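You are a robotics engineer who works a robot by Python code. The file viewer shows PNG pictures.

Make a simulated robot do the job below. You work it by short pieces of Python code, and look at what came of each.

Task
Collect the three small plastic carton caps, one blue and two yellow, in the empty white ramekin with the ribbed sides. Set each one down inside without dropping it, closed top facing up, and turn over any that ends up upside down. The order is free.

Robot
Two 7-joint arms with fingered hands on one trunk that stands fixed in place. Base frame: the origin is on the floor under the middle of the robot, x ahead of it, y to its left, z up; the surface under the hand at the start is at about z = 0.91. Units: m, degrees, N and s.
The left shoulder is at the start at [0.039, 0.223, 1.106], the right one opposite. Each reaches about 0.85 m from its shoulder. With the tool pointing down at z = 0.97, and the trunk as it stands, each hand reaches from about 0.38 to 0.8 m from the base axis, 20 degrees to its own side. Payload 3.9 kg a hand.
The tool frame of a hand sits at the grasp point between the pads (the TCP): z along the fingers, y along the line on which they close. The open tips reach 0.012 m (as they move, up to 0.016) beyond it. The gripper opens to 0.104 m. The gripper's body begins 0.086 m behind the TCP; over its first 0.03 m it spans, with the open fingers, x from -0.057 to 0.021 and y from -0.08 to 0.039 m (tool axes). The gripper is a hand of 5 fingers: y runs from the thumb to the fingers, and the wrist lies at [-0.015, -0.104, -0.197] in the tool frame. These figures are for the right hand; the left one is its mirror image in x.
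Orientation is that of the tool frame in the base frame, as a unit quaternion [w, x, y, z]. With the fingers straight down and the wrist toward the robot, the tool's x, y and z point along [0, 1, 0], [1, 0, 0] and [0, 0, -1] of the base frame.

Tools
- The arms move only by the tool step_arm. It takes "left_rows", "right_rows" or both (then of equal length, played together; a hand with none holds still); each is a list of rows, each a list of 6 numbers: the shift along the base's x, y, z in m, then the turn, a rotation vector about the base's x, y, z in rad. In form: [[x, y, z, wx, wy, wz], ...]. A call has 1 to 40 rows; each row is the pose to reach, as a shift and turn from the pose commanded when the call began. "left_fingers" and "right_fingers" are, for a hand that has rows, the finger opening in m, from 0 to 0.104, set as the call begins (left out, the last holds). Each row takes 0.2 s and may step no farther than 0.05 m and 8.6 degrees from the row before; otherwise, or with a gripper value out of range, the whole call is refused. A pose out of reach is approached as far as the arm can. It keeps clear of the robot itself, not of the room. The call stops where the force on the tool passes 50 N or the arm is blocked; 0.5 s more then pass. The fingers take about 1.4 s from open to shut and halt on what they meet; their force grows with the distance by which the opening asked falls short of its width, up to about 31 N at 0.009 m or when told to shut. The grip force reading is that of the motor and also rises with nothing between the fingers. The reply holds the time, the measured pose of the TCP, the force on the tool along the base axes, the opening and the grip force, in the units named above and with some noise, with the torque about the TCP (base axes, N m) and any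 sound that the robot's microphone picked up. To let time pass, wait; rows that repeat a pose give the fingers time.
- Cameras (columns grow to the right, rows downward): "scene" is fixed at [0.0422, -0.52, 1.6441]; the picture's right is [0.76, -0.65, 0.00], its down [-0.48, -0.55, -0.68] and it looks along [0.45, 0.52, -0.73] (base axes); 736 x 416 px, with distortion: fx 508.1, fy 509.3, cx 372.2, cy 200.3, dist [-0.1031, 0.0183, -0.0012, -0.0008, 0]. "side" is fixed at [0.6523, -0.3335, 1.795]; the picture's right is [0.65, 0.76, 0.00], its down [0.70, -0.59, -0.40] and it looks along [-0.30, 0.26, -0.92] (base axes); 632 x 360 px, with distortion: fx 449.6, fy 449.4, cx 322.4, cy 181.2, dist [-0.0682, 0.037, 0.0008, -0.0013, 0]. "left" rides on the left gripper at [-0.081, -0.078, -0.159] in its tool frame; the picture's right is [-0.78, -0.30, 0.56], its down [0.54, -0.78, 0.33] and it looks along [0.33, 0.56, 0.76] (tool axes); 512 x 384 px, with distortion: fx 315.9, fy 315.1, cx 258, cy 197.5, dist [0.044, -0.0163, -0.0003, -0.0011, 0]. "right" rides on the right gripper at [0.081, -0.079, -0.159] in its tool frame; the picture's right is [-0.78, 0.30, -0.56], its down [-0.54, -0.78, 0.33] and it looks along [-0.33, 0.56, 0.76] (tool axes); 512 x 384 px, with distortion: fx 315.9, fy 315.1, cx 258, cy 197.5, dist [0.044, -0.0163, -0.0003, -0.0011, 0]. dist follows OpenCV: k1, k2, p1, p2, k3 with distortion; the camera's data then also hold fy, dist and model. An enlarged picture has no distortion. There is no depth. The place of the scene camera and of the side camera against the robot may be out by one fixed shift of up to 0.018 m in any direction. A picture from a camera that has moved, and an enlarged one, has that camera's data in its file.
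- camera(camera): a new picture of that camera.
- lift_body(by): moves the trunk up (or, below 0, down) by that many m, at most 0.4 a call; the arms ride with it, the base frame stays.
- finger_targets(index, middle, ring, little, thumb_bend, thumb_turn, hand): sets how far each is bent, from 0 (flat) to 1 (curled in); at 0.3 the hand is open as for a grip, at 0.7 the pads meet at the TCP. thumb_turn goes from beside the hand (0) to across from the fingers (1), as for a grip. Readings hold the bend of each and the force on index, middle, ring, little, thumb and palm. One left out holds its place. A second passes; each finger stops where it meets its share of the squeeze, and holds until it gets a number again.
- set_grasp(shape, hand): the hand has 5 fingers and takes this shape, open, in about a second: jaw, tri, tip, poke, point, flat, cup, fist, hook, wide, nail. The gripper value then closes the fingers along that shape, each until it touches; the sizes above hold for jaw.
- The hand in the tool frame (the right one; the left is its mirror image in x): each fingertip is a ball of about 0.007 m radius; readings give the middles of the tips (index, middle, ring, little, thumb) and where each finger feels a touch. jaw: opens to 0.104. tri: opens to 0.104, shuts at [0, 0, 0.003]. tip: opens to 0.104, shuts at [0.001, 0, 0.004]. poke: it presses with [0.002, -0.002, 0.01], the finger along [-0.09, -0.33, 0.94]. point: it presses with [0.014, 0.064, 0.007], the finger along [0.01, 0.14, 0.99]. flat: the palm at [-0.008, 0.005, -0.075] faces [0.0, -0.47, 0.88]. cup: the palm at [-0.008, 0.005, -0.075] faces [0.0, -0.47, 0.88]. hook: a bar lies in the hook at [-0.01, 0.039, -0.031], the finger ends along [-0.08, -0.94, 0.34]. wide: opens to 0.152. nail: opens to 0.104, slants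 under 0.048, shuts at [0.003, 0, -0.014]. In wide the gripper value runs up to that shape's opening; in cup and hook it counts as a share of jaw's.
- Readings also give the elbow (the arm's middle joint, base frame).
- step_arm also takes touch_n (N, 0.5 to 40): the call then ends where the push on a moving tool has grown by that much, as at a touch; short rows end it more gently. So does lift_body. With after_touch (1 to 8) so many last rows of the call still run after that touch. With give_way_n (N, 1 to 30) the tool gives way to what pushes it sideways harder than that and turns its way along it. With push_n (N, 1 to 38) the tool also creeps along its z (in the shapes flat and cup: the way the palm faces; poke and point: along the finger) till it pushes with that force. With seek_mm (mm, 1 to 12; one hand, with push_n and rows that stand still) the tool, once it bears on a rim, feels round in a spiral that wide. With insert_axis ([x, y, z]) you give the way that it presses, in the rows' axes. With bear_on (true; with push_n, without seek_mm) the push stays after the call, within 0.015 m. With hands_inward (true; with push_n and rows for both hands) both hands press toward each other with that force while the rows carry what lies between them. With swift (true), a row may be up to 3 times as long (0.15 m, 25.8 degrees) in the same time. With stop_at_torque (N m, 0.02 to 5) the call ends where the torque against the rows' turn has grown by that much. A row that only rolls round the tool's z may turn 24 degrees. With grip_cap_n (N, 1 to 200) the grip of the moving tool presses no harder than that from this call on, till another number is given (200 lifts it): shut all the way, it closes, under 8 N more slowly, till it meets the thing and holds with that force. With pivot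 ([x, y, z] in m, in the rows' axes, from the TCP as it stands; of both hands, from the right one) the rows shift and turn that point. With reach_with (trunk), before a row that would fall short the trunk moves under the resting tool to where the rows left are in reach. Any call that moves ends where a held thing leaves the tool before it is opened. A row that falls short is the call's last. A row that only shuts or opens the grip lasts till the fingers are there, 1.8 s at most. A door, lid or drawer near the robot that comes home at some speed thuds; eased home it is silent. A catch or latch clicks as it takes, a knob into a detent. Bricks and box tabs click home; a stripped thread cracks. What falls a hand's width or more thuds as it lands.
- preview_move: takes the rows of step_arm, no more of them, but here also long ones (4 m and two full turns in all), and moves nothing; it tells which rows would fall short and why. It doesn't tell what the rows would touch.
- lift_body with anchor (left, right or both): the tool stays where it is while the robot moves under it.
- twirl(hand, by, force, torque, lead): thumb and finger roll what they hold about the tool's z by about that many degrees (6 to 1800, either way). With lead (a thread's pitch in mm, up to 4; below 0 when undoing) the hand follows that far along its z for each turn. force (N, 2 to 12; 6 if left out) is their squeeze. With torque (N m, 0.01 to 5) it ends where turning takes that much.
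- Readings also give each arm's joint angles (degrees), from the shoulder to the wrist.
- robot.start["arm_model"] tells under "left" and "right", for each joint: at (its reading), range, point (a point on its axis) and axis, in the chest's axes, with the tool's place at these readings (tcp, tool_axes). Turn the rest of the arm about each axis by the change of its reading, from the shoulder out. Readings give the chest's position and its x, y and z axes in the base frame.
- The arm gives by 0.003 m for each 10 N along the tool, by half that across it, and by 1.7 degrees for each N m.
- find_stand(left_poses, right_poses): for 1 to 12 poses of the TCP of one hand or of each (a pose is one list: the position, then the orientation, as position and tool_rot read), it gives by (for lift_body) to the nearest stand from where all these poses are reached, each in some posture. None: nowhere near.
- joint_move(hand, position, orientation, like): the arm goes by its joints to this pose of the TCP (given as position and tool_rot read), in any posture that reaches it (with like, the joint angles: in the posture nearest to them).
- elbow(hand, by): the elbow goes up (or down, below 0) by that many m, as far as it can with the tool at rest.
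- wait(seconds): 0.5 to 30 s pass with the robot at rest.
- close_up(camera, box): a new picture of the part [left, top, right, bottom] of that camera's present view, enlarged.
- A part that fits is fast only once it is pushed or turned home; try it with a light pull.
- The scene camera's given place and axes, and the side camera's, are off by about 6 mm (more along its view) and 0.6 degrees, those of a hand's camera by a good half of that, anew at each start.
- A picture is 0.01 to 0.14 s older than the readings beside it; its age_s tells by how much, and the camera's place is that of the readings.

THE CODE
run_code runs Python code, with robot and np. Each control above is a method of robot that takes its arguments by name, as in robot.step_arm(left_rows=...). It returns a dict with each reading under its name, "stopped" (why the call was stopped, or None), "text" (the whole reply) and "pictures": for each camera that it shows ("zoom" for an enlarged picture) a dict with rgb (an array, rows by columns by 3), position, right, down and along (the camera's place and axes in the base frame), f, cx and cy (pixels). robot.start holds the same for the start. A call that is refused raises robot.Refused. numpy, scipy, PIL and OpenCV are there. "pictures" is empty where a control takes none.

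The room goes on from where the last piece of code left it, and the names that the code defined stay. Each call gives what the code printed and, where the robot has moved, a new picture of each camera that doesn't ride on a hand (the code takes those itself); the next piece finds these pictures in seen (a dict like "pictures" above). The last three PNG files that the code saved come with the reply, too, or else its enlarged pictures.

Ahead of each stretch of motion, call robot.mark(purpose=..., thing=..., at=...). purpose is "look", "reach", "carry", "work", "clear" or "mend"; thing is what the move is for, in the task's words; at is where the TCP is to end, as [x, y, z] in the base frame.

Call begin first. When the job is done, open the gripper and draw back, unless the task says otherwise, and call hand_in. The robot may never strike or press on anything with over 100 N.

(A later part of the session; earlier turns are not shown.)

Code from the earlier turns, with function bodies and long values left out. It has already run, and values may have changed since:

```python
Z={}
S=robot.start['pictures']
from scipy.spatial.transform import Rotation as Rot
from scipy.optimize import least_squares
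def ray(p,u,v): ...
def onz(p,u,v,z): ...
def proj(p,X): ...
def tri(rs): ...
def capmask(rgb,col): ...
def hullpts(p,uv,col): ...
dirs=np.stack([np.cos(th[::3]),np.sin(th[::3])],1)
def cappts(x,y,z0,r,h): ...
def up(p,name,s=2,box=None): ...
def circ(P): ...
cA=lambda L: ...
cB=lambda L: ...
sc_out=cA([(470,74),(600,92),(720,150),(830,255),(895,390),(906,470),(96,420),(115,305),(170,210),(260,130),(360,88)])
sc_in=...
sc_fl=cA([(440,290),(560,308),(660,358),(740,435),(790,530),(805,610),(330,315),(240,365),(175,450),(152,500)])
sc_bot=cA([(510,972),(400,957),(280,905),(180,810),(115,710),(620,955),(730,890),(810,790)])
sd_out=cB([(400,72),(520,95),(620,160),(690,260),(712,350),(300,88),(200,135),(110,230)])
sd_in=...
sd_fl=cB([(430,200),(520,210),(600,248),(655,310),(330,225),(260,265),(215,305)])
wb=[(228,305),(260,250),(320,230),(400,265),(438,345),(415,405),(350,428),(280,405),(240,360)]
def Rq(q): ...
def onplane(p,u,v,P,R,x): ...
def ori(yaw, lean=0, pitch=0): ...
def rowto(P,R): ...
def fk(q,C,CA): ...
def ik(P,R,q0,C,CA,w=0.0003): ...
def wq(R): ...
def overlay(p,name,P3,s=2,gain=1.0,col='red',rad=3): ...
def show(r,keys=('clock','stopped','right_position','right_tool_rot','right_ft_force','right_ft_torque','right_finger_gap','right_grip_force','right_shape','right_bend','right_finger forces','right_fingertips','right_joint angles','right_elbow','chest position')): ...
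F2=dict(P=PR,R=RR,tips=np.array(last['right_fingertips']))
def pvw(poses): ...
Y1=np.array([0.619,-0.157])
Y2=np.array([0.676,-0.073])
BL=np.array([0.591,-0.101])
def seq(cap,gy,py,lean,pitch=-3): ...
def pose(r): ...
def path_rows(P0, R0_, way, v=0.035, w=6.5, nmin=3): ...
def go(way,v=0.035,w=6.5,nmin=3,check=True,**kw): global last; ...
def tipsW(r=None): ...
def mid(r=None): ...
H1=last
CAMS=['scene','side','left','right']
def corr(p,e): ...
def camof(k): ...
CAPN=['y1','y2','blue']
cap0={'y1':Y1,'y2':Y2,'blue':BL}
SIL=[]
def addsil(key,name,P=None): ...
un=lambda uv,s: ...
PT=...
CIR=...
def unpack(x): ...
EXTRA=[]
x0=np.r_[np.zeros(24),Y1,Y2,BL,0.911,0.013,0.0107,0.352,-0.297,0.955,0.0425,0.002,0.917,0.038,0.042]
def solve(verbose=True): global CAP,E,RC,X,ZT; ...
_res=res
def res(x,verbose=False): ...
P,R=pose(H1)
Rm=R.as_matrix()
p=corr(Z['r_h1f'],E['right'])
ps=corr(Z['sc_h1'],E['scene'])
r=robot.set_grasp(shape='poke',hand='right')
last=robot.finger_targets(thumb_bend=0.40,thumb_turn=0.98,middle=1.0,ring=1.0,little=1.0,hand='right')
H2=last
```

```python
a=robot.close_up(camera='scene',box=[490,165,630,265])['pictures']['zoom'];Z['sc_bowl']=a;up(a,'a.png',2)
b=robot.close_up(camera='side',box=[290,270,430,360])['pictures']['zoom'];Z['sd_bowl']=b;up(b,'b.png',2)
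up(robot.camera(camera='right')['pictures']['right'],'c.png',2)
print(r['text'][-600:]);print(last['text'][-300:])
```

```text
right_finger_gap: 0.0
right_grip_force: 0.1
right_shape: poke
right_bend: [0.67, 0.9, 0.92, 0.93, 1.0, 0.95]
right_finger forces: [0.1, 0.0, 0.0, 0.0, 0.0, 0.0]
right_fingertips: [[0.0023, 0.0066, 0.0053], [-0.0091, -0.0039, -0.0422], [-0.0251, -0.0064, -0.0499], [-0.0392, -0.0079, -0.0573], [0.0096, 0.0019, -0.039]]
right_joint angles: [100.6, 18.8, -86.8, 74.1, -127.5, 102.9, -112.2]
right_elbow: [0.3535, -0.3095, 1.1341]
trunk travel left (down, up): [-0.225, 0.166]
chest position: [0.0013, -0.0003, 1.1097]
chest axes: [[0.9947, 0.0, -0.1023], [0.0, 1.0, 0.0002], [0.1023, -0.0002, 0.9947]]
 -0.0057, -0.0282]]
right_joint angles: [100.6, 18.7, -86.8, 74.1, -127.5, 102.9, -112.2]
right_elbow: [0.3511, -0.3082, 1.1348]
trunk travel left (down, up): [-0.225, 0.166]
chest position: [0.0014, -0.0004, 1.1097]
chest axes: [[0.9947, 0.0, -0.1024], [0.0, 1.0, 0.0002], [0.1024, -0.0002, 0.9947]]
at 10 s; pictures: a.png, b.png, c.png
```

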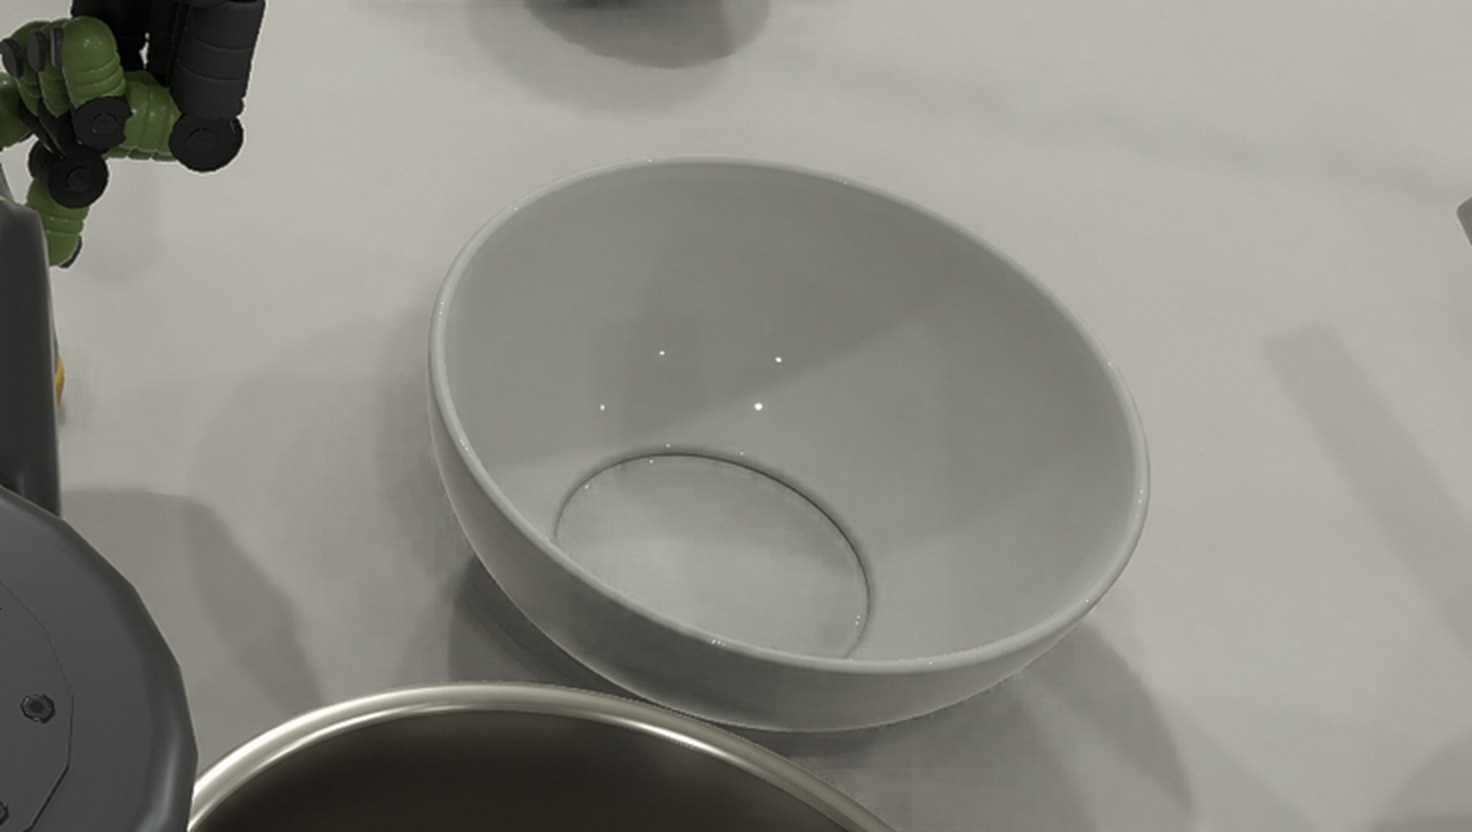

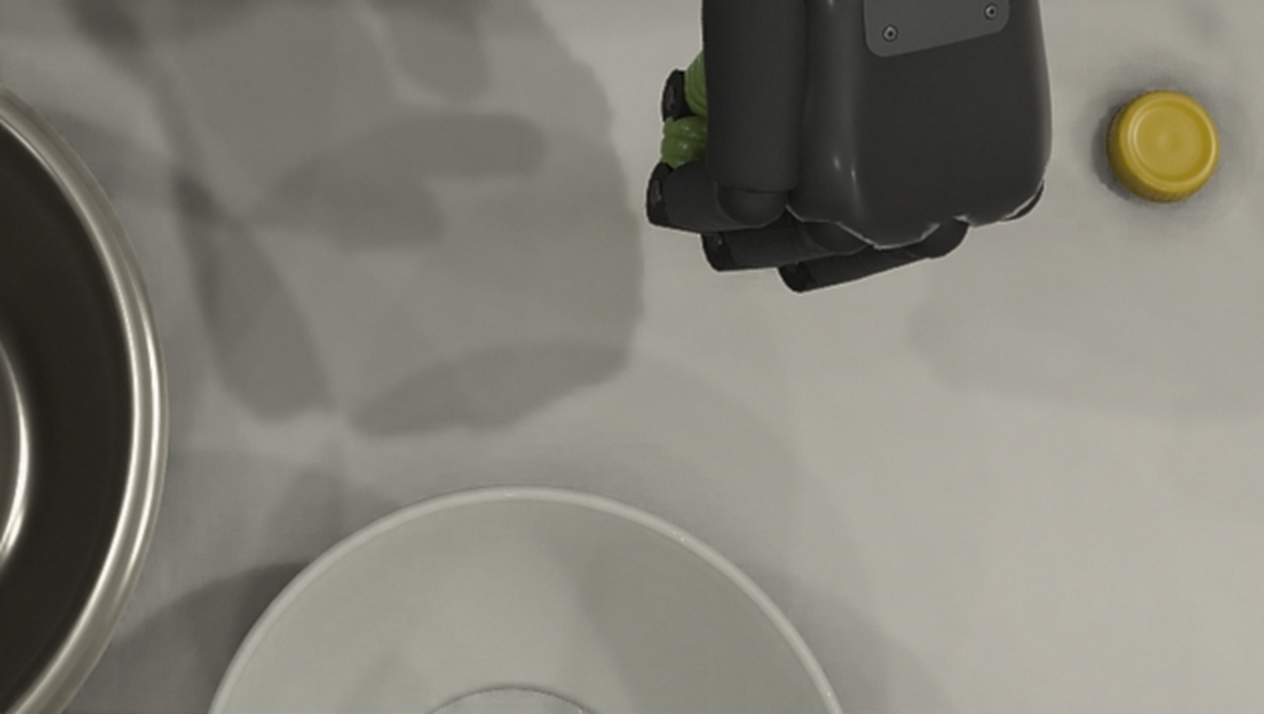

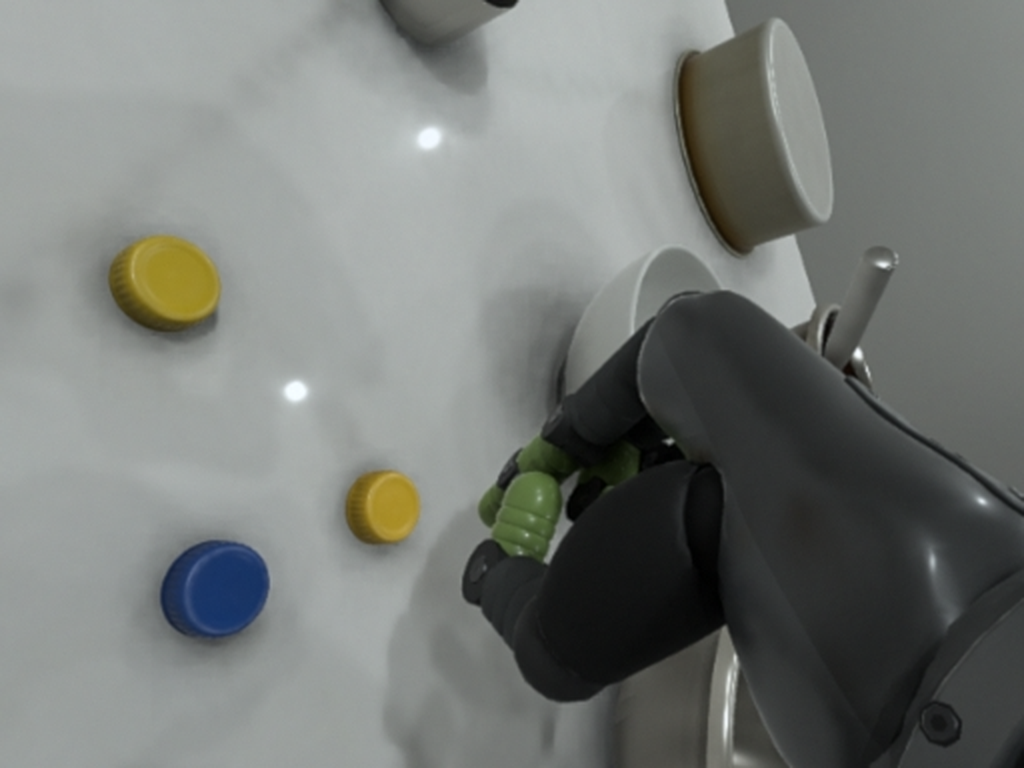

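```python
new_sc=[(720,155),(900,198),(1050,300),(1140,420),(1148,490),(1080,612),(430,350),(465,255),(560,180)]
new_sd=[(520,487),(400,510),(290,583),(212,705),(650,512),(760,590),(840,705)]
pS=corr(Z['sc_bowl'],E['scene']);pD=corr(Z['sd_bowl'],E['side'])
for z in [0.97,0.975,0.98]:
    print(z,'new',circ([onz(pS,*un(p,2),z) for p in new_sc]),circ([onz(pD,*un(p,2),z) for p in new_sd]))
    print('   old',circ([onz(corr(S['right'],E['right']),u/2,v/2,z) for u,v in wb]),circ([onz(corr(S['side'],E['side']),u,v,z) for u,v in [(306,355),(315,330),(348,316),(380,328),(393,355)]]),
      circ([onz(corr(Z['sc_h1'],E['scene']),*un(p,2),z) for p in [(1245,504),(1100,522),(985,578),(922,700),(950,825),(1400,530)]]))
P,R=pose(H2);Rm=R.as_matrix();p=corr(Z['r_h2f'],E['right'])
for n,uv,xs in [('ix dip',(793,347),[0.011,0.012,0.013]),('ix pip',(930,193),[0.0145,0.016,0.017]),('m dip',(1010,437),[-0.002])]:
    for x in xs: print(n,onplane(p,*un(uv,3),P,Rm,x))
ps=corr(Z['sc_h2'],E['scene'])
for n,uv,x in [('ix dip',(674,550),-0.005),('l pip',(854,494),-0.053)]: print(n,onplane(ps,*un(uv,2),P,Rm,x))
```

```text
0.97 new (array([ 0.6985, -0.2995,  0.0749]), np.float64(0.001341091156998958)) (array([ 0.6927, -0.3011,  0.075 ]), np.float64(0.00023059927106701406))
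   old (array([ 0.6765, -0.2801,  0.0744]), np.float64(0.0019403641230768542)) (array([ 0.675 , -0.2797,  0.0763]), np.float64(0.0019050397049222012)) (array([ 0.6787, -0.2819,  0.0782]), np.float64(0.000708731826200959))
0.975 new (array([ 0.6936, -0.3011,  0.0744]), np.float64(0.001331066664978342)) (array([ 0.6925, -0.3012,  0.0746]), np.float64(0.0002292023639201557))
   old (array([ 0.6733, -0.2797,  0.0734]), np.float64(0.0019153046562979947)) (array([ 0.6748, -0.28  ,  0.0759]), np.float64(0.0018934994964888568)) (array([ 0.6739, -0.2836,  0.0776]), np.float64(0.000703434143402959))
0.98 new (array([ 0.6887, -0.3027,  0.0738]), np.float64(0.0013210421729156069)) (array([ 0.6922, -0.3014,  0.0741]), np.float64(0.0002278054568265464))
   old (array([ 0.6701, -0.2794,  0.0725]), np.float64(0.0018902451912788248)) (array([ 0.6747, -0.2803,  0.0754]), np.float64(0.0018819592887356212)) (array([ 0.6692, -0.2853,  0.077 ]), np.float64(0.0006981364597524325))
ix dip [ 0.011   0.0086 -0.0095]
ix dip [ 0.012   0.0074 -0.0116]
ix dip [ 0.013   0.0062 -0.0136]
ix pip [ 0.0145  0.0168 -0.0335]
ix pip [ 0.016   0.0147 -0.0363]
ix pip [ 0.017   0.0133 -0.0381]
m dip [-0.002  -0.0005 -0.0326]
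ix dip [-0.005   0.0053 -0.0138]
l pip [-0.053   0.009  -0.0459]
at 10 s; pictures: none, as the robot has not moved
```

```python
def chain(pts,rs,n=6):
    o=[]
    for (a,b,ra,rb) in zip(pts[:-1],pts[1:],rs[:-1],rs[1:]):
        for t in np.linspace(0,1,n): o.append([*(np.array(a)*(1-t)+np.array(b)*t),ra*(1-t)+rb*t])
    return np.array(o)
def handmodel(op=0.0,ix=(0.0015,0.0017,0.0042),th=(0.0045,-0.038,0.0036),spare=True):
    H={'ix':chain([ix,(0.003,0.0065,-0.013),(0.006,0.0147,-0.036),(0.011,0.029,-0.08)],[0.007,0.0075,0.0083,0.009]),
       'th':chain([np.array(th)-[0,op,0],(0.005,-0.0457-0.59*op,-0.0225),(0.006,-0.046-0.3*op,-0.054)],[0.0075,0.009,0.0105])}
    if spare:
        H['m']=chain([(-0.0105,-0.0066,-0.0578),(-0.010,-0.004,-0.038),(-0.010,0.0214,-0.0313),(-0.010,0.033,-0.076)],[0.007,0.0078,0.0085,0.009])
        H['r']=chain([(-0.025,-0.0087,-0.063),(-0.027,-0.008,-0.044),(-0.029,0.015,-0.036),(-0.032,0.028,-0.079)],[0.007,0.0078,0.0085,0.009])
        H['l']=chain([(-0.036,-0.011,-0.0675),(-0.040,-0.0135,-0.054),(-0.045,0.0055,-0.047),(-0.05,0.018,-0.084)],[0.0065,0.007,0.0078,0.008])
    return H
ZF=0.915;ZRIM=0.9523
def clear_ram(Pw,rad,c):
    rr=np.linalg.norm(Pw[:,:2]-c,axis=1);z=Pw[:,2]
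    drim=np.hypot(rr-0.0427,z-ZRIM)-0.0024
    rin=0.0382+0.002*np.clip((z-ZF)/0.035,0,1)
    dw=np.where(z<ZRIM,np.where(rr<0.0427,rin-rr,rr-0.044),1)
    return np.minimum(drim,dw)-rad
PC=np.array([0.003,-0.018,0.004])
def clearance(lean,pitch,off,h=0.009,spare=True,ops=(0,0.003),det=False):
    R=ori(0,lean,pitch);out={}
    for op in ops:
        for k,A in handmodel(op,spare=spare).items():
            W=R.apply(A[:,:3]-PC)+[off[0],off[1],ZF+h]
            if op>0: W=W+[0.0008,0,0]
            out[k]=min(out.get(k,1),clear_ram(W,A[:,3],np.zeros(2)).min())
    return {k:round(v*1000,1) for k,v in out.items()} if det else min(out.values())
for spare in [True,False]:
  for side in [-1,1]:
    for lean in ([10,18,26,34] if side<0 else [5,0,-8,-16,-24]):
      for pitch in ([0,-4,-8,-12] if spare else [0,-4]):
        best=max((clearance(lean,pitch,0.0175*np.array([np.cos(a),side*np.sin(a)]),spare=spare),a) for a in np.radians(np.arange(60,112,2)))
        a=best[1];print(spare,'side',side,'lean',lean,'pitch',pitch,'ang',round(np.degrees(a)),round(best[0]*1000,1),clearance(lean,pitch,0.0175*np.array([np.cos(a),side*np.sin(a)]),spare=spare,det=True))
```

```text
True side -1 lean 10 pitch 0 ang 86 -1.1 {'ix': np.float64(-0.6), 'th': np.float64(1.7), 'm': np.float64(-1.1), 'r': np.float64(9.1), 'l': np.float64(25.2)}
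True side -1 lean 10 pitch -4 ang 82 0.8 {'ix': np.float64(0.8), 'th': np.float64(1.1), 'm': np.float64(0.9), 'r': np.float64(10.4), 'l': np.float64(25.8)}
True side -1 lean 10 pitch -8 ang 76 1.0 {'ix': np.float64(1.2), 'th': np.float64(1.0), 'm': np.float64(3.1), 'r': np.float64(11.6), 'l': np.float64(26.2)}
True side -1 lean 10 pitch -12 ang 70 0.3 {'ix': np.float64(0.3), 'th': np.float64(0.4), 'm': np.float64(5.2), 'r': np.float64(12.7), 'l': np.float64(26.3)}
True side -1 lean 18 pitch 0 ang 82 -1.2 {'ix': np.float64(-1.2), 'th': np.float64(3.9), 'm': np.float64(-1.1), 'r': np.float64(10.1), 'l': np.float64(26.6)}
True side -1 lean 18 pitch -4 ang 82 1.1 {'ix': np.float64(1.4), 'th': np.float64(2.2), 'm': np.float64(1.1), 'r': np.float64(11.5), 'l': np.float64(27.5)}
True side -1 lean 18 pitch -8 ang 78 1.5 {'ix': np.float64(1.6), 'th': np.float64(1.5), 'm': np.float64(3.5), 'r': np.float64(13.1), 'l': np.float64(28.3)}
True side -1 lean 18 pitch -12 ang 72 0.7 {'ix': np.float64(0.7), 'th': np.float64(0.7), 'm': np.float64(5.8), 'r': np.float64(14.6), 'l': np.float64(28.8)}
True side -1 lean 26 pitch 0 ang 100 -1.2 {'ix': np.float64(3.0), 'th': np.float64(-0.9), 'm': np.float64(-1.2), 'r': np.float64(10.8), 'l': np.float64(28.4)}
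True side -1 lean 26 pitch -4 ang 88 1.0 {'ix': np.float64(2.7), 'th': np.float64(1.0), 'm': np.float64(1.1), 'r': np.float64(13.0), 'l': np.float64(29.9)}
True side -1 lean 26 pitch -8 ang 78 1.4 {'ix': np.float64(1.7), 'th': np.float64(1.4), 'm': np.float64(3.5), 'r': np.float64(14.9), 'l': np.float64(31.0)}
True side -1 lean 26 pitch -12 ang 70 0.5 {'ix': np.float64(0.5), 'th': np.float64(0.7), 'm': np.float64(5.9), 'r': np.float64(16.7), 'l': np.float64(31.9)}
True side -1 lean 34 pitch 0 ang 100 -1.5 {'ix': np.float64(1.0), 'th': np.float64(-1.1), 'm': np.float64(-1.5), 'r': np.float64(12.4), 'l': np.float64(31.2)}
True side -1 lean 34 pitch -4 ang 86 0.2 {'ix': np.float64(0.2), 'th': np.float64(0.5), 'm': np.float64(0.4), 'r': np.float64(14.5), 'l': np.float64(32.7)}
True side -1 lean 34 pitch -8 ang 76 0.2 {'ix': np.float64(0.6), 'th': np.float64(0.2), 'm': np.float64(2.8), 'r': np.float64(16.5), 'l': np.float64(34.1)}
True side -1 lean 34 pitch -12 ang 64 -0.7 {'ix': np.float64(-0.5), 'th': np.float64(-0.7), 'm': np.float64(5.0), 'r': np.float64(18.4), 'l': np.float64(35.3)}
True side 1 lean 5 pitch 0 ang 90 -4.8 {'ix': np.float64(-4.6), 'th': np.float64(-4.8), 'm': np.float64(-2.7), 'r': np.float64(5.1), 'l': np.float64(17.4)}
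True side 1 lean 5 pitch -4 ang 80 -4.3 {'ix': np.float64(-4.0), 'th': np.float64(-4.3), 'm': np.float64(-0.1), 'r': np.float64(7.1), 'l': np.float64(19.0)}
True side 1 lean 5 pitch -8 ang 70 -4.0 {'ix': np.float64(-4.0), 'th': np.float64(-3.5), 'm': np.float64(2.3), 'r': np.float64(8.9), 'l': np.float64(20.2)}
True side 1 lean 5 pitch -12 ang 60 -3.3 {'ix': np.float64(-3.3), 'th': np.float64(-2.9), 'm': np.float64(4.6), 'r': np.float64(10.6), 'l': np.float64(21.1)}
True side 1 lean 0 pitch 0 ang 90 -3.5 {'ix': np.float64(-3.1), 'th': np.float64(-3.5), 'm': np.float64(-3.5), 'r': np.float64(2.2), 'l': np.float64(12.8)}
True side 1 lean 0 pitch -4 ang 80 -2.7 {'ix': np.float64(-2.7), 'th': np.float64(-2.6), 'm': np.float64(-1.1), 'r': np.float64(4.1), 'l': np.float64(14.3)}
True side 1 lean 0 pitch -8 ang 72 -2.3 {'ix': np.float64(-2.3), 'th': np.float64(-2.3), 'm': np.float64(1.4), 'r': np.float64(6.1), 'l': np.float64(15.6)}
True side 1 lean 0 pitch -12 ang 62 -1.9 {'ix': np.float64(-1.9), 'th': np.float64(-1.5), 'm': np.float64(3.7), 'r': np.float64(7.7), 'l': np.float64(16.5)}
True side 1 lean -8 pitch 0 ang 98 -4.0 {'ix': np.float64(1.1), 'th': np.float64(-3.6), 'm': np.float64(-4.0), 'r': np.float64(-2.1), 'l': np.float64(5.3)}
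True side 1 lean -8 pitch -4 ang 86 -2.5 {'ix': np.float64(0.4), 'th': np.float64(-2.1), 'm': np.float64(-2.5), 'r': np.float64(-0.7), 'l': np.float64(6.9)}
True side 1 lean -8 pitch -8 ang 74 -0.5 {'ix': np.float64(-0.2), 'th': np.float64(-0.5), 'm': np.float64(-0.5), 'r': np.float64(0.8), 'l': np.float64(8.2)}
True side 1 lean -8 pitch -12 ang 64 -0.1 {'ix': np.float64(-0.1), 'th': np.float64(0.3), 'm': np.float64(1.7), 'r': np.float64(2.4), 'l': np.float64(9.3)}
True side 1 lean -16 pitch 0 ang 110 -5.7 {'ix': np.float64(6.0), 'th': np.float64(-5.2), 'm': np.float64(-2.6), 'r': np.float64(-5.7), 'l': np.float64(-1.5)}
True side 1 lean -16 pitch -4 ang 100 -4.8 {'ix': np.float64(5.7), 'th': np.float64(-4.4), 'm': np.float64(-2.1), 'r': np.float64(-4.8), 'l': np.float64(-0.4)}
True side 1 lean -16 pitch -8 ang 90 -3.6 {'ix': np.float64(5.2), 'th': np.float64(-3.5), 'm': np.float64(-1.0), 'r': np.float64(-3.6), 'l': np.float64(0.9)}
True side 1 lean -16 pitch -12 ang 78 -2.6 {'ix': np.float64(3.4), 'th': np.float64(-2.1), 'm': np.float64(0.2), 'r': np.float64(-2.6), 'l': np.float64(2.2)}
True side 1 lean -24 pitch 0 ang 110 -8.7 {'ix': np.float64(6.7), 'th': np.float64(-4.3), 'm': np.float64(-3.9), 'r': np.float64(-8.7), 'l': np.float64(-3.7)}
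True side 1 lean -24 pitch -4 ang 110 -7.4 {'ix': np.float64(9.6), 'th': np.float64(-6.1), 'm': np.float64(-1.8), 'r': np.float64(-7.4), 'l': np.float64(-3.6)}
True side 1 lean -24 pitch -8 ang 104 -6.9 {'ix': np.float64(9.3), 'th': np.float64(-6.3), 'm': np.float64(-0.6), 'r': np.float64(-6.9), 'l': np.float64(-3.6)}
True side 1 lean -24 pitch -12 ang 96 -6.5 {'ix': np.float64(7.4), 'th': np.float64(-6.5), 'm': np.float64(0.6), 'r': np.float64(-6.4), 'l': np.float64(-3.4)}
False side -1 lean 10 pitch 0 ang 90 0.5 {'ix': np.float64(0.5), 'th': np.float64(0.5)}
False side -1 lean 10 pitch -4 ang 82 0.8 {'ix': np.float64(0.8), 'th': np.float64(1.1)}
False side -1 lean 18 pitch 0 ang 90 1.0 {'ix': np.float64(1.0), 'th': np.float64(1.5)}
False side -1 lean 18 pitch -4 ang 84 1.6 {'ix': np.float64(2.0), 'th': np.float64(1.6)}
False side -1 lean 26 pitch 0 ang 92 0.9 {'ix': np.float64(0.9), 'th': np.float64(1.5)}
False side -1 lean 26 pitch -4 ang 86 1.6 {'ix': np.float64(2.1), 'th': np.float64(1.6)}
False side -1 lean 34 pitch 0 ang 96 -0.0 {'ix': np.float64(-0.0), 'th': np.float64(0.1)}
False side -1 lean 34 pitch -4 ang 86 0.2 {'ix': np.float64(0.2), 'th': np.float64(0.5)}
False side 1 lean 5 pitch 0 ang 90 -4.8 {'ix': np.float64(-4.6), 'th': np.float64(-4.8)}
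False side 1 lean 5 pitch -4 ang 80 -4.3 {'ix': np.float64(-4.0), 'th': np.float64(-4.3)}
False side 1 lean 0 pitch 0 ang 90 -3.5 {'ix': np.float64(-3.1), 'th': np.float64(-3.5)}
False side 1 lean 0 pitch -4 ang 80 -2.7 {'ix': np.float64(-2.7), 'th': np.float64(-2.6)}
False side 1 lean -8 pitch 0 ang 90 -1.5 {'ix': np.float64(-1.1), 'th': np.float64(-1.5)}
False side 1 lean -8 pitch -4 ang 80 -0.9 {'ix': np.float64(-0.9), 'th': np.float64(-0.4)}
False side 1 lean -16 pitch 0 ang 90 0.1 {'ix': np.float64(0.4), 'th': np.float64(0.1)}
False side 1 lean -16 pitch -4 ang 82 0.7 {'ix': np.float64(0.7), 'th': np.float64(0.7)}
False side 1 lean -24 pitch 0 ang 90 1.0 {'ix': np.float64(1.0), 'th': np.float64(1.2)}
False side 1 lean -24 pitch -4 ang 82 1.4 {'ix': np.float64(1.4), 'th': np.float64(1.9)}
at 10 s; pictures: none, as the robot has not moved
```

```python
cmdP,cmdR=pose(last)
def tcp_for(c,R,pc=PC): return np.array(c)-R.apply(pc)
for name,lean,pitch,ang,rho in [('little',20,-7,-79,0.018),('index',-7,-9,68,0.014)]:
    for yaw in [-105,-95,-85,-75,-65,-55,-45,-35,5,15,25,35]:
        R=ori(yaw,lean,pitch);a=np.radians(yaw+ang);c=RC+rho*np.array([np.cos(a),np.sin(a)])
        Rm_=ori((2*yaw-25)/3,lean,pitch)
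        t=pvw([([0.58,-0.18,1.0],ori(-25,lean,pitch)),([0.47,-0.23,1.0],Rm_),(tcp_for([*c,0.985],R),R),(tcp_for([*c,0.924],R),R),(tcp_for([*c,0.985],R),R)])
        print(name,yaw,t[:230].replace('right hand would fall short: ','').replace('(1 is at the shoulder)',''))
for rho in [0.006,0.010,0.012,0.014,0.016]:
    best=max((clearance(l,p,rho*np.array([np.cos(a),np.sin(a)])),l,p,round(np.degrees(a))) for l in [5,0,-4,-8] for p in [-6,-8,-10] for a in np.radians(np.arange(30,100,4)))
    print('index side',rho,best)
for rho in [0.014,0.016,0.018,0.020]:
    best=max((clearance(l,p,rho*np.array([np.cos(a),-np.sin(a)])),l,p,round(np.degrees(a))) for l in [14,18,22,26] for p in [-5,-6,-7,-8] for a in np.radians(np.arange(66,100,2)))
    print('little side',rho,best)
```

```text
little -105 every row is in reach
little -95 every row is in reach
little -85 every row is in reach
little -75 every row is in reach
little -65 every row is in reach
little -55 every row is in reach
little -45 every row is in reach
little -35 every row is in reach
little 5 row 3, 4, 5 (row 3: joint 4 at its end ; short by 0.021 m and 2.0 degrees; the last pose is in reach with the trunk moved by -0.1 m; with reach_with the robot looks for a place fr
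little 15 row 3, 4, 5 (row 3: joint 4 at its end ; short by 0.019 m and 2.0 degrees; the last pose is in reach with the trunk moved by -0.1 m; with reach_with the robot looks for a place fr
little 25 row 3, 4, 5 (row 3: joint 4 at its end ; short by 0.008 m and 1.0 degrees; the last pose is in reach with the trunk moved by -0.05 m; with reach_with the robot looks for a place f
little 35 every row is in reach
index -105 every row is in reach
index -95 every row is in reach
index -85 every row is in reach
index -75 every row is in reach
index -65 every row is in reach
index -55 row 4, 5 (row 4: joint 4 at its end ; short by 0.049 m and 0.0 degrees; another posture of the arm reaches the last pose; with reach_with the robot looks for a place from which th
index -45 row 3, 4, 5 (row 3: joint 4 at its end ; short by 0.012 m and 1.0 degrees; the last pose is in reach with the trunk moved by -0.1 m; with reach_with the robot looks for a place fr
index -35 row 3, 4, 5 (row 3: joint 4 at its end ; short by 0.021 m and 1.0 degrees; the last pose is in reach with the trunk moved by -0.1 m; with reach_with the robot looks for a place fr
index 5 every row is in reach
index 15 every row is in reach
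index 25 every row is in reach
index 35 row 3, 4, 5 (row 3: joint 7 at its end ; short by 0.008 m and 1.0 degrees; another posture of the arm reaches the last pose; with reach_with the robot looks for a place from which
index side 0.006 (np.float64(0.001968426747924015), 5, -8, 30)
index side 0.01 (np.float64(0.001679085990852234), -4, -10, 54)
index side 0.012 (np.float64(0.0012740373304187536), -4, -10, 58)
index side 0.014 (np.float64(0.0006416982094366985), -8, -10, 66)
index side 0.016 (np.float64(0.00023060532252835823), -8, -10, 66)
little side 0.014 (np.float64(0.0024583867381341353), 18, -7, 74)
little side 0.016 (np.float64(0.0022366326200109112), 18, -7, 76)
little side 0.018 (np.float64(0.0017068770419570792), 22, -6, 82)
little side 0.02 (np.float64(0.0009876074882145484), 26, -5, 86)
at 10 s; pictures: scene, side
```

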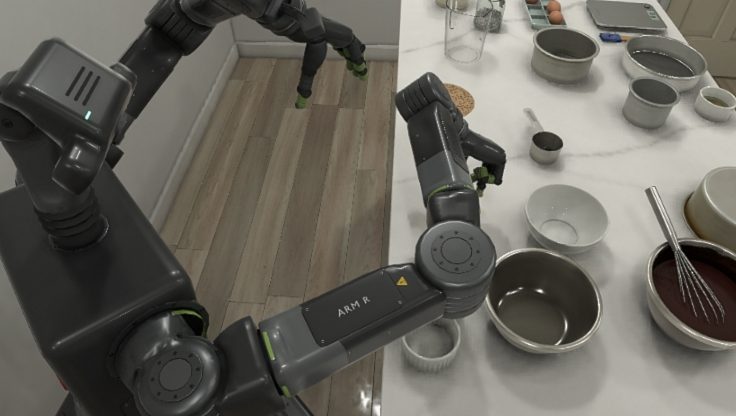

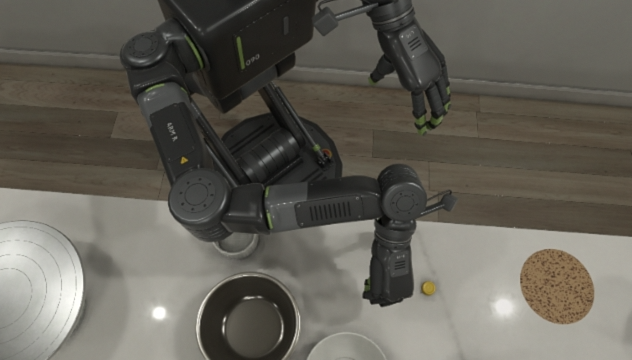

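```python
for name,lean,pitch,ang,rho,yaws in [('little',22,-6,-82,0.0185,[32,36,40,44,48]),('index',-6,-9,68,0.013,[-6,-2,2,6])]:
    for yaw in yaws:
        R=ori(yaw,lean,pitch);a=np.radians(yaw+ang);c=RC+rho*np.array([np.cos(a),np.sin(a)])
        t=pvw([([0.60,-0.16,0.98],ori(0,lean,pitch)),([0.47,-0.23,1.0],ori(yaw*0.7,lean,pitch)),(tcp_for([*c,0.985],R),R),(tcp_for([*c,0.924],R),R),(tcp_for([*c,0.985],R),R)])
        print(name,yaw,t[:200].replace('right hand would fall short: ','').replace('(1 is at the shoulder)',''))
PCo=np.array([0.003,-0.0203,0.004])
Rg=ori(-5,22,-4.5)
robot.mark(purpose='reach',thing='yellow carton cap',at=[float(v) for v in tcp_for([*CAP['y1'],ZT+0.0095],Rg,PCo)])
go([(tcp_for([*CAP['y1'],0.945],Rg,PCo),Rg)],grip_cap_n=8,nmin=5)
show(last);H3=last
Z['r_h3f']=robot.close_up(camera='right',box=[150,185,340,390])['pictures']['zoom'];overlay(corr(Z['r_h3f'],E['right']),'b.png',np.vstack([tipsW(),[*CAP['y1'],ZT+0.0108]]),2,1.4)
```

```text
little 32 row 4, 5 (row 4: joint 4 at its end ; short by 0.051 m and 0.0 degrees; another posture of the arm reaches the last pose; with reach_with the robot l
little 36 row 4 (row 4: joint 4 at its end ; short by 0.03 m and 0.0 degrees; another posture of the arm reaches the last pose; with reach_with the robot looks
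little 40 every row is in reach
little 44 row 3 (row 3: joint 7 at its end ; short by 0.008 m and 1.0 degrees; another posture of the arm reaches the last pose; with reach_with the robot look
little 48 row 3, 4, 5 (row 3: joint 7 at its end ; short by 0.025 m and 3.0 degrees; another posture of the arm reaches the last pose; with reach_with the robo
index -6 row 3, 4, 5 (row 3: joint 4 at its end ; short by 0.01 m and 0.0 degrees; the last pose is in reach with the trunk moved by -0.05 m; with reach_with 
index -2 row 4, 5 (row 4: joint 4 at its end ; short by 0.061 m and 0.0 degrees; the last pose is in reach with the trunk moved by -0.05 m; with reach_with th
index 2 row 4 (row 4: joint 4 at its end ; short by 0.041 m and 0.0 degrees; another posture of the arm reaches the last pose; with reach_with the robot look
index 6 every row is in reach
rows 6 stopped None pos [ 0.641  -0.1575  0.9517] err mm [0.2 1.5 0.3] deg [-0.2 -0.4  0.2]
clock 11.7
stopped None
right_position [0.641, -0.1575, 0.9517]
right_tool_rot [0.161, 0.727, 0.658, -0.113]
right_ft_force [0.2, -0.4, 0.4]
right_ft_torque [-0.03, 0.02, 0.01]
right_finger_gap 0.0104
right_grip_force 0.1
right_shape fingers
right_bend [0.7, 1.0, 1.0, 1.0, 0.5, 0.95]
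right_finger forces [0.1, 0.0, 0.0, 0.1, 0.0, 0.1]
right_fingertips [[0.0015, 0.0017, 0.0042], [-0.0094, -0.0064, -0.0567], [-0.0252, -0.0092, -0.062], [-0.0366, -0.0095, -0.0668], [0.0089, -0.0188, -0.008]]
right_joint angles [99.4, 23.0, -90.9, 81.0, -133.4, 88.7, -123.8]
right_elbow [0.3469, -0.3325, 1.1266]
chest position [0.0013, -0.0005, 1.1097]
* right joints allow a turn about the tool's z of [80.0, -40.0]
Traceback (most recent call last):
  File "code28", line 12, in <module>
    Z['r_h3f']=robot.close_up(camera='right',box=[150,185,340,390])['pictures']['zoom'];overlay(corr(Z['r_h3f'],E['right']),'b.png',np.vstack([tipsW(),[*CAP['y1'],ZT+0.0108]]),2,1.4)
               ~~~~~~~~~~~~~~^^^^^^^^^^^^^^^^^^^^^^^^^^^^^^^^^^^^^^
Refused: 390 is not a number from 0 to 384
at 12 s; pictures: scene, side
```

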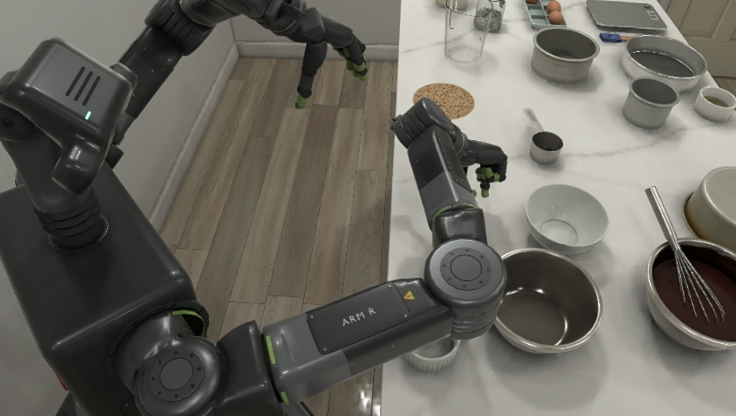

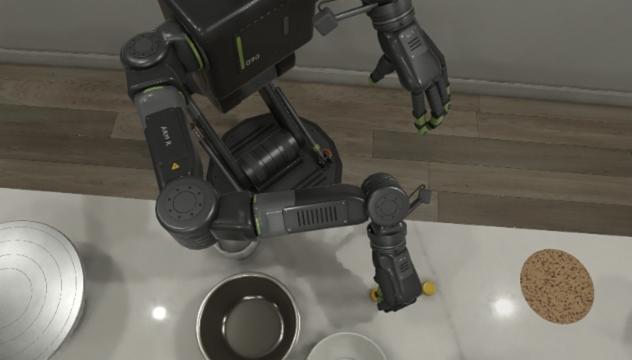

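```python
last=robot.finger_targets(thumb_bend=0.40,hand='right');show(last);H3=last
Z['r_h3f']=robot.close_up(camera='right',box=[150,180,340,384])['pictures']['zoom'];overlay(corr(Z['r_h3f'],E['right']),'b.png',np.vstack([tipsW(),[*CAP['y1'],ZT+0.0108]]),2,1.4)
```

```text
clock 13.0
stopped None
right_position [0.6409, -0.1573, 0.9517]
right_tool_rot [0.16, 0.727, 0.658, -0.113]
right_ft_force [0.5, 0.0, 0.0]
right_ft_torque [0.01, 0.02, 0.0]
right_finger_gap 0.0229
right_grip_force 0.0
right_shape fingers
right_bend [0.7, 1.0, 1.0, 1.0, 0.55, 0.98]
right_finger forces [0.0, 0.1, 0.0, 0.0, 0.0, 0.1]
right_fingertips [[0.0015, 0.0017, 0.0042], [-0.0094, -0.0064, -0.0567], [-0.0252, -0.0092, -0.062], [-0.0366, -0.0095, -0.0668], [0.0054, -0.036, 0.0031]]
right_joint angles [99.4, 23.0, -90.8, 81.0, -133.4, 88.7, -123.8]
right_elbow [0.3469, -0.3325, 1.1266]
chest position [0.0013, -0.0005, 1.1097]
* right_mean force [-0.01, 0.0, -0.06]
at 13 s; pictures: scene, side, b.png
```

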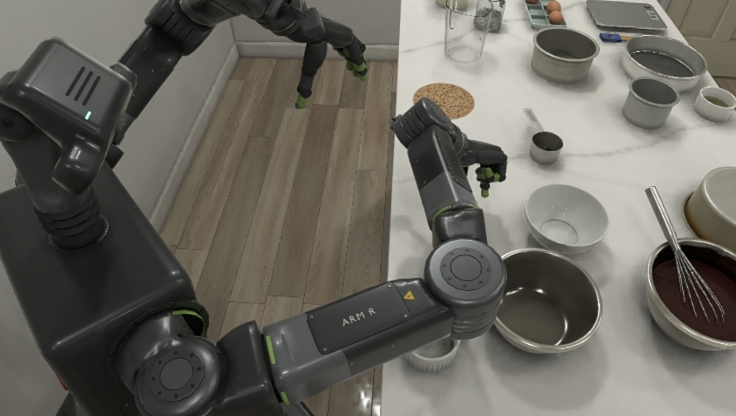

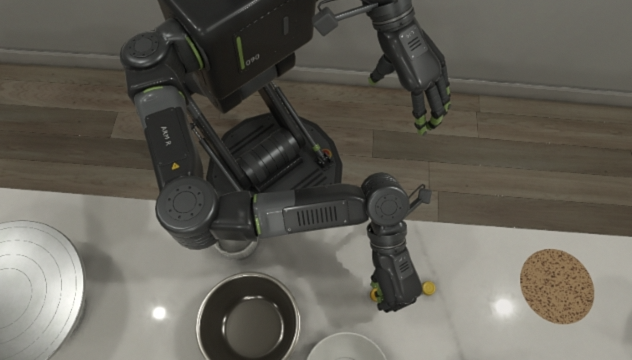

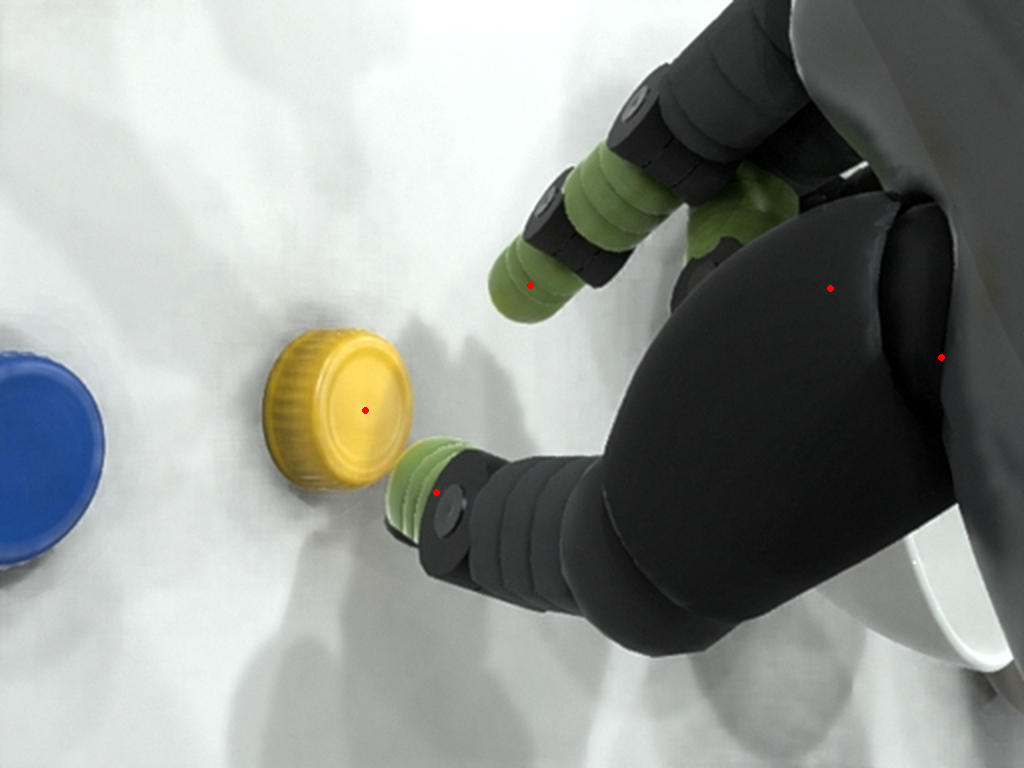

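```python
IX=np.array([0.0015,0.0017,0.0042]);TH=np.array([0.0052,-0.038,0.0033])
def grasp_tcp(cxy,R,hth=0.0087,gap=0.0018):
    u=R.apply(TH-IX);u[2]=0;u/=np.linalg.norm(u)
    ixw=np.array([*cxy,0])-u*(0.020+gap)
    P=ixw-R.apply(IX);P[2]=ZT+hth-min(R.apply(TH)[2],R.apply(IX)[2]+0.0005)
    return P
Rg=ori(-5,22,-3)
Pg=grasp_tcp(CAP['y1'],Rg);print(Pg,(Rg.apply(np.array([IX,TH]))+Pg)-[*CAP['y1'],ZT])
go([(Pg+[0,0,0.012],Rg),(Pg,Rg)],v=0.004,touch_n=3)
show(last);print((tipsW()[[0,4]]-[*CAP['y1'],ZT])*1000);G1=last
Z['r_g1']=robot.close_up(camera='right',box=[180,215,300,350])['pictures']['zoom'];overlay(corr(Z['r_g1'],E['right']),'b.png',np.vstack([tipsW(),[*CAP['y1'],ZT+0.0108]]),2,1.4)
```

```text
[ 0.6407 -0.1596  0.9241] [[ 0.0214 -0.0039  0.0113]
 [-0.0177  0.0033  0.0087]]
rows 9 stopped None pos [ 0.6412 -0.1598  0.9242] err mm [ 0.5 -0.2  0.1] deg [ 0.1  0.3 -0.3]
clock 15.4
stopped None
right_position [0.6412, -0.1598, 0.9242]
right_tool_rot [0.145, 0.728, 0.658, -0.125]
right_ft_force [-0.3, -0.5, 0.0]
right_ft_torque [0.02, 0.12, 0.0]
right_finger_gap 0.0308
right_grip_force 0.5
right_shape fingers
right_bend [0.7, 1.0, 1.0, 1.0, 0.47, 0.98]
right_finger forces [0.0, 0.0, 0.0, 0.0, 1.4, 0.1]
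right_fingertips [[0.0015, 0.0017, 0.0042], [-0.0094, -0.0064, -0.0567], [-0.0252, -0.0092, -0.062], [-0.0366, -0.0095, -0.0668], [0.0034, -0.0442, 0.0028]]
right_joint angles [97.3, 22.7, -91.6, 79.3, -133.0, 87.3, -123.7]
right_elbow [0.3509, -0.333, 1.1129]
chest position [0.0012, -0.0004, 1.1097]
* right_touch [None, None, None, None, [0.007, -0.0485, 0.0111]]
* right joints allow a turn about the tool's z of [80.0, -40.0]
[[ 21.9163  -4.1508  11.3925]
 [-23.558    2.3344   9.8405]]
at 15 s; pictures: scene, side, b.png
```

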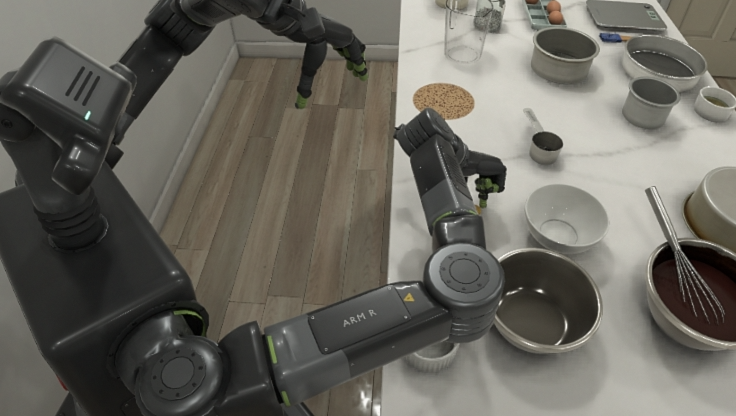

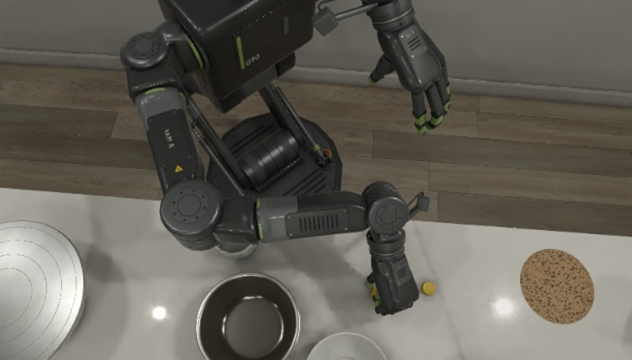

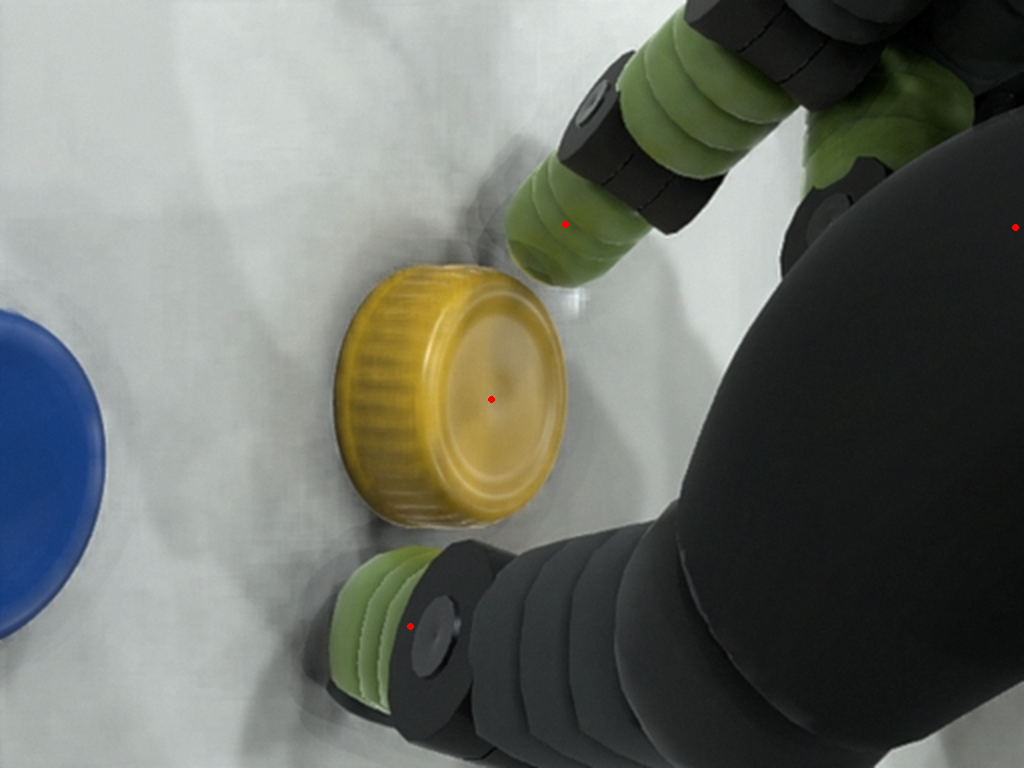

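```python
P,R=pose(last);ZTAB=(R.apply([0.007,-0.0485,0.0111])+P)[2]+0.0002;print(ZTAB)
NAIL=np.array([0.0088,-0.0417,0.0119])
Rg=ori(-5,22,-0.5)
Pg=grasp_tcp(CAP['y1'],Rg,gap=0.0012);Pg[2]=ZTAB+0.0005-Rg.apply(NAIL)[2]
print(Pg,((Rg.apply(np.array([IX,TH]))+Pg)-[*CAP['y1'],ZTAB])*1000)
go([(Pg,Rg)],nmin=2)
print(last['right_finger forces'],last['right_fingertips'][4])
last=robot.finger_targets(thumb_bend=0.56,hand='right')
show(last);print((tipsW()[[0,4]]-[*CAP['y1'],ZTAB])*1000);G1=last
Z['r_g1']=robot.close_up(camera='right',box=[180,215,300,350])['pictures']['zoom'];overlay(corr(Z['r_g1'],E['right']),'b.png',np.vstack([tipsW(),[*CAP['y1'],ZT+0.0108]]),2,1.4)
```

```text
0.9092411883577198
[ 0.6403 -0.1595  0.9244] [[ 20.8502  -3.8351  10.7523]
 [-18.364    3.3778   9.8543]]
rows 3 stopped None pos [ 0.6414 -0.1611  0.9247] err mm [ 1.1 -1.6  0.3] deg [ 0.1 -0.   0.1]
[0.1, 0.0, 0.0, 0.1, 0.0, 0.0] [0.0033, -0.0499, 0.0037]
clock 17.7
stopped None
right_position [0.6414, -0.1611, 0.9251]
right_tool_rot [0.133, 0.724, 0.663, -0.137]
right_ft_force [-0.6, 0.3, 0.5]
right_ft_torque [-0.04, 0.04, -0.01]
right_finger_gap 0.0219
right_grip_force 6.3
right_shape fingers
right_bend [0.64, 1.0, 1.0, 1.0, 0.55, 1.0]
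right_finger forces [5.1, 0.0, 0.0, 0.1, 5.5, 0.0]
right_fingertips [[0.0017, 0.0089, 0.0051], [-0.0094, -0.0064, -0.0567], [-0.0252, -0.0092, -0.062], [-0.0366, -0.0095, -0.0668], [0.0022, -0.028, 0.0032]]
right_joint angles [97.5, 22.2, -91.3, 77.7, -131.1, 87.6, -125.8]
right_elbow [0.3506, -0.3283, 1.1173]
chest position [0.0012, -0.0004, 1.1097]
* right_mean force [-0.33, 0.09, 0.35]
* right_touch [[0.0021, 0.0041, 0.0039], None, None, None, [0.0019, -0.0223, 0.0034]]
[[29.131  -6.201  10.5909]
 [-7.5475 -1.8671 11.7621]]
at 18 s; pictures: scene, side, b.png
```

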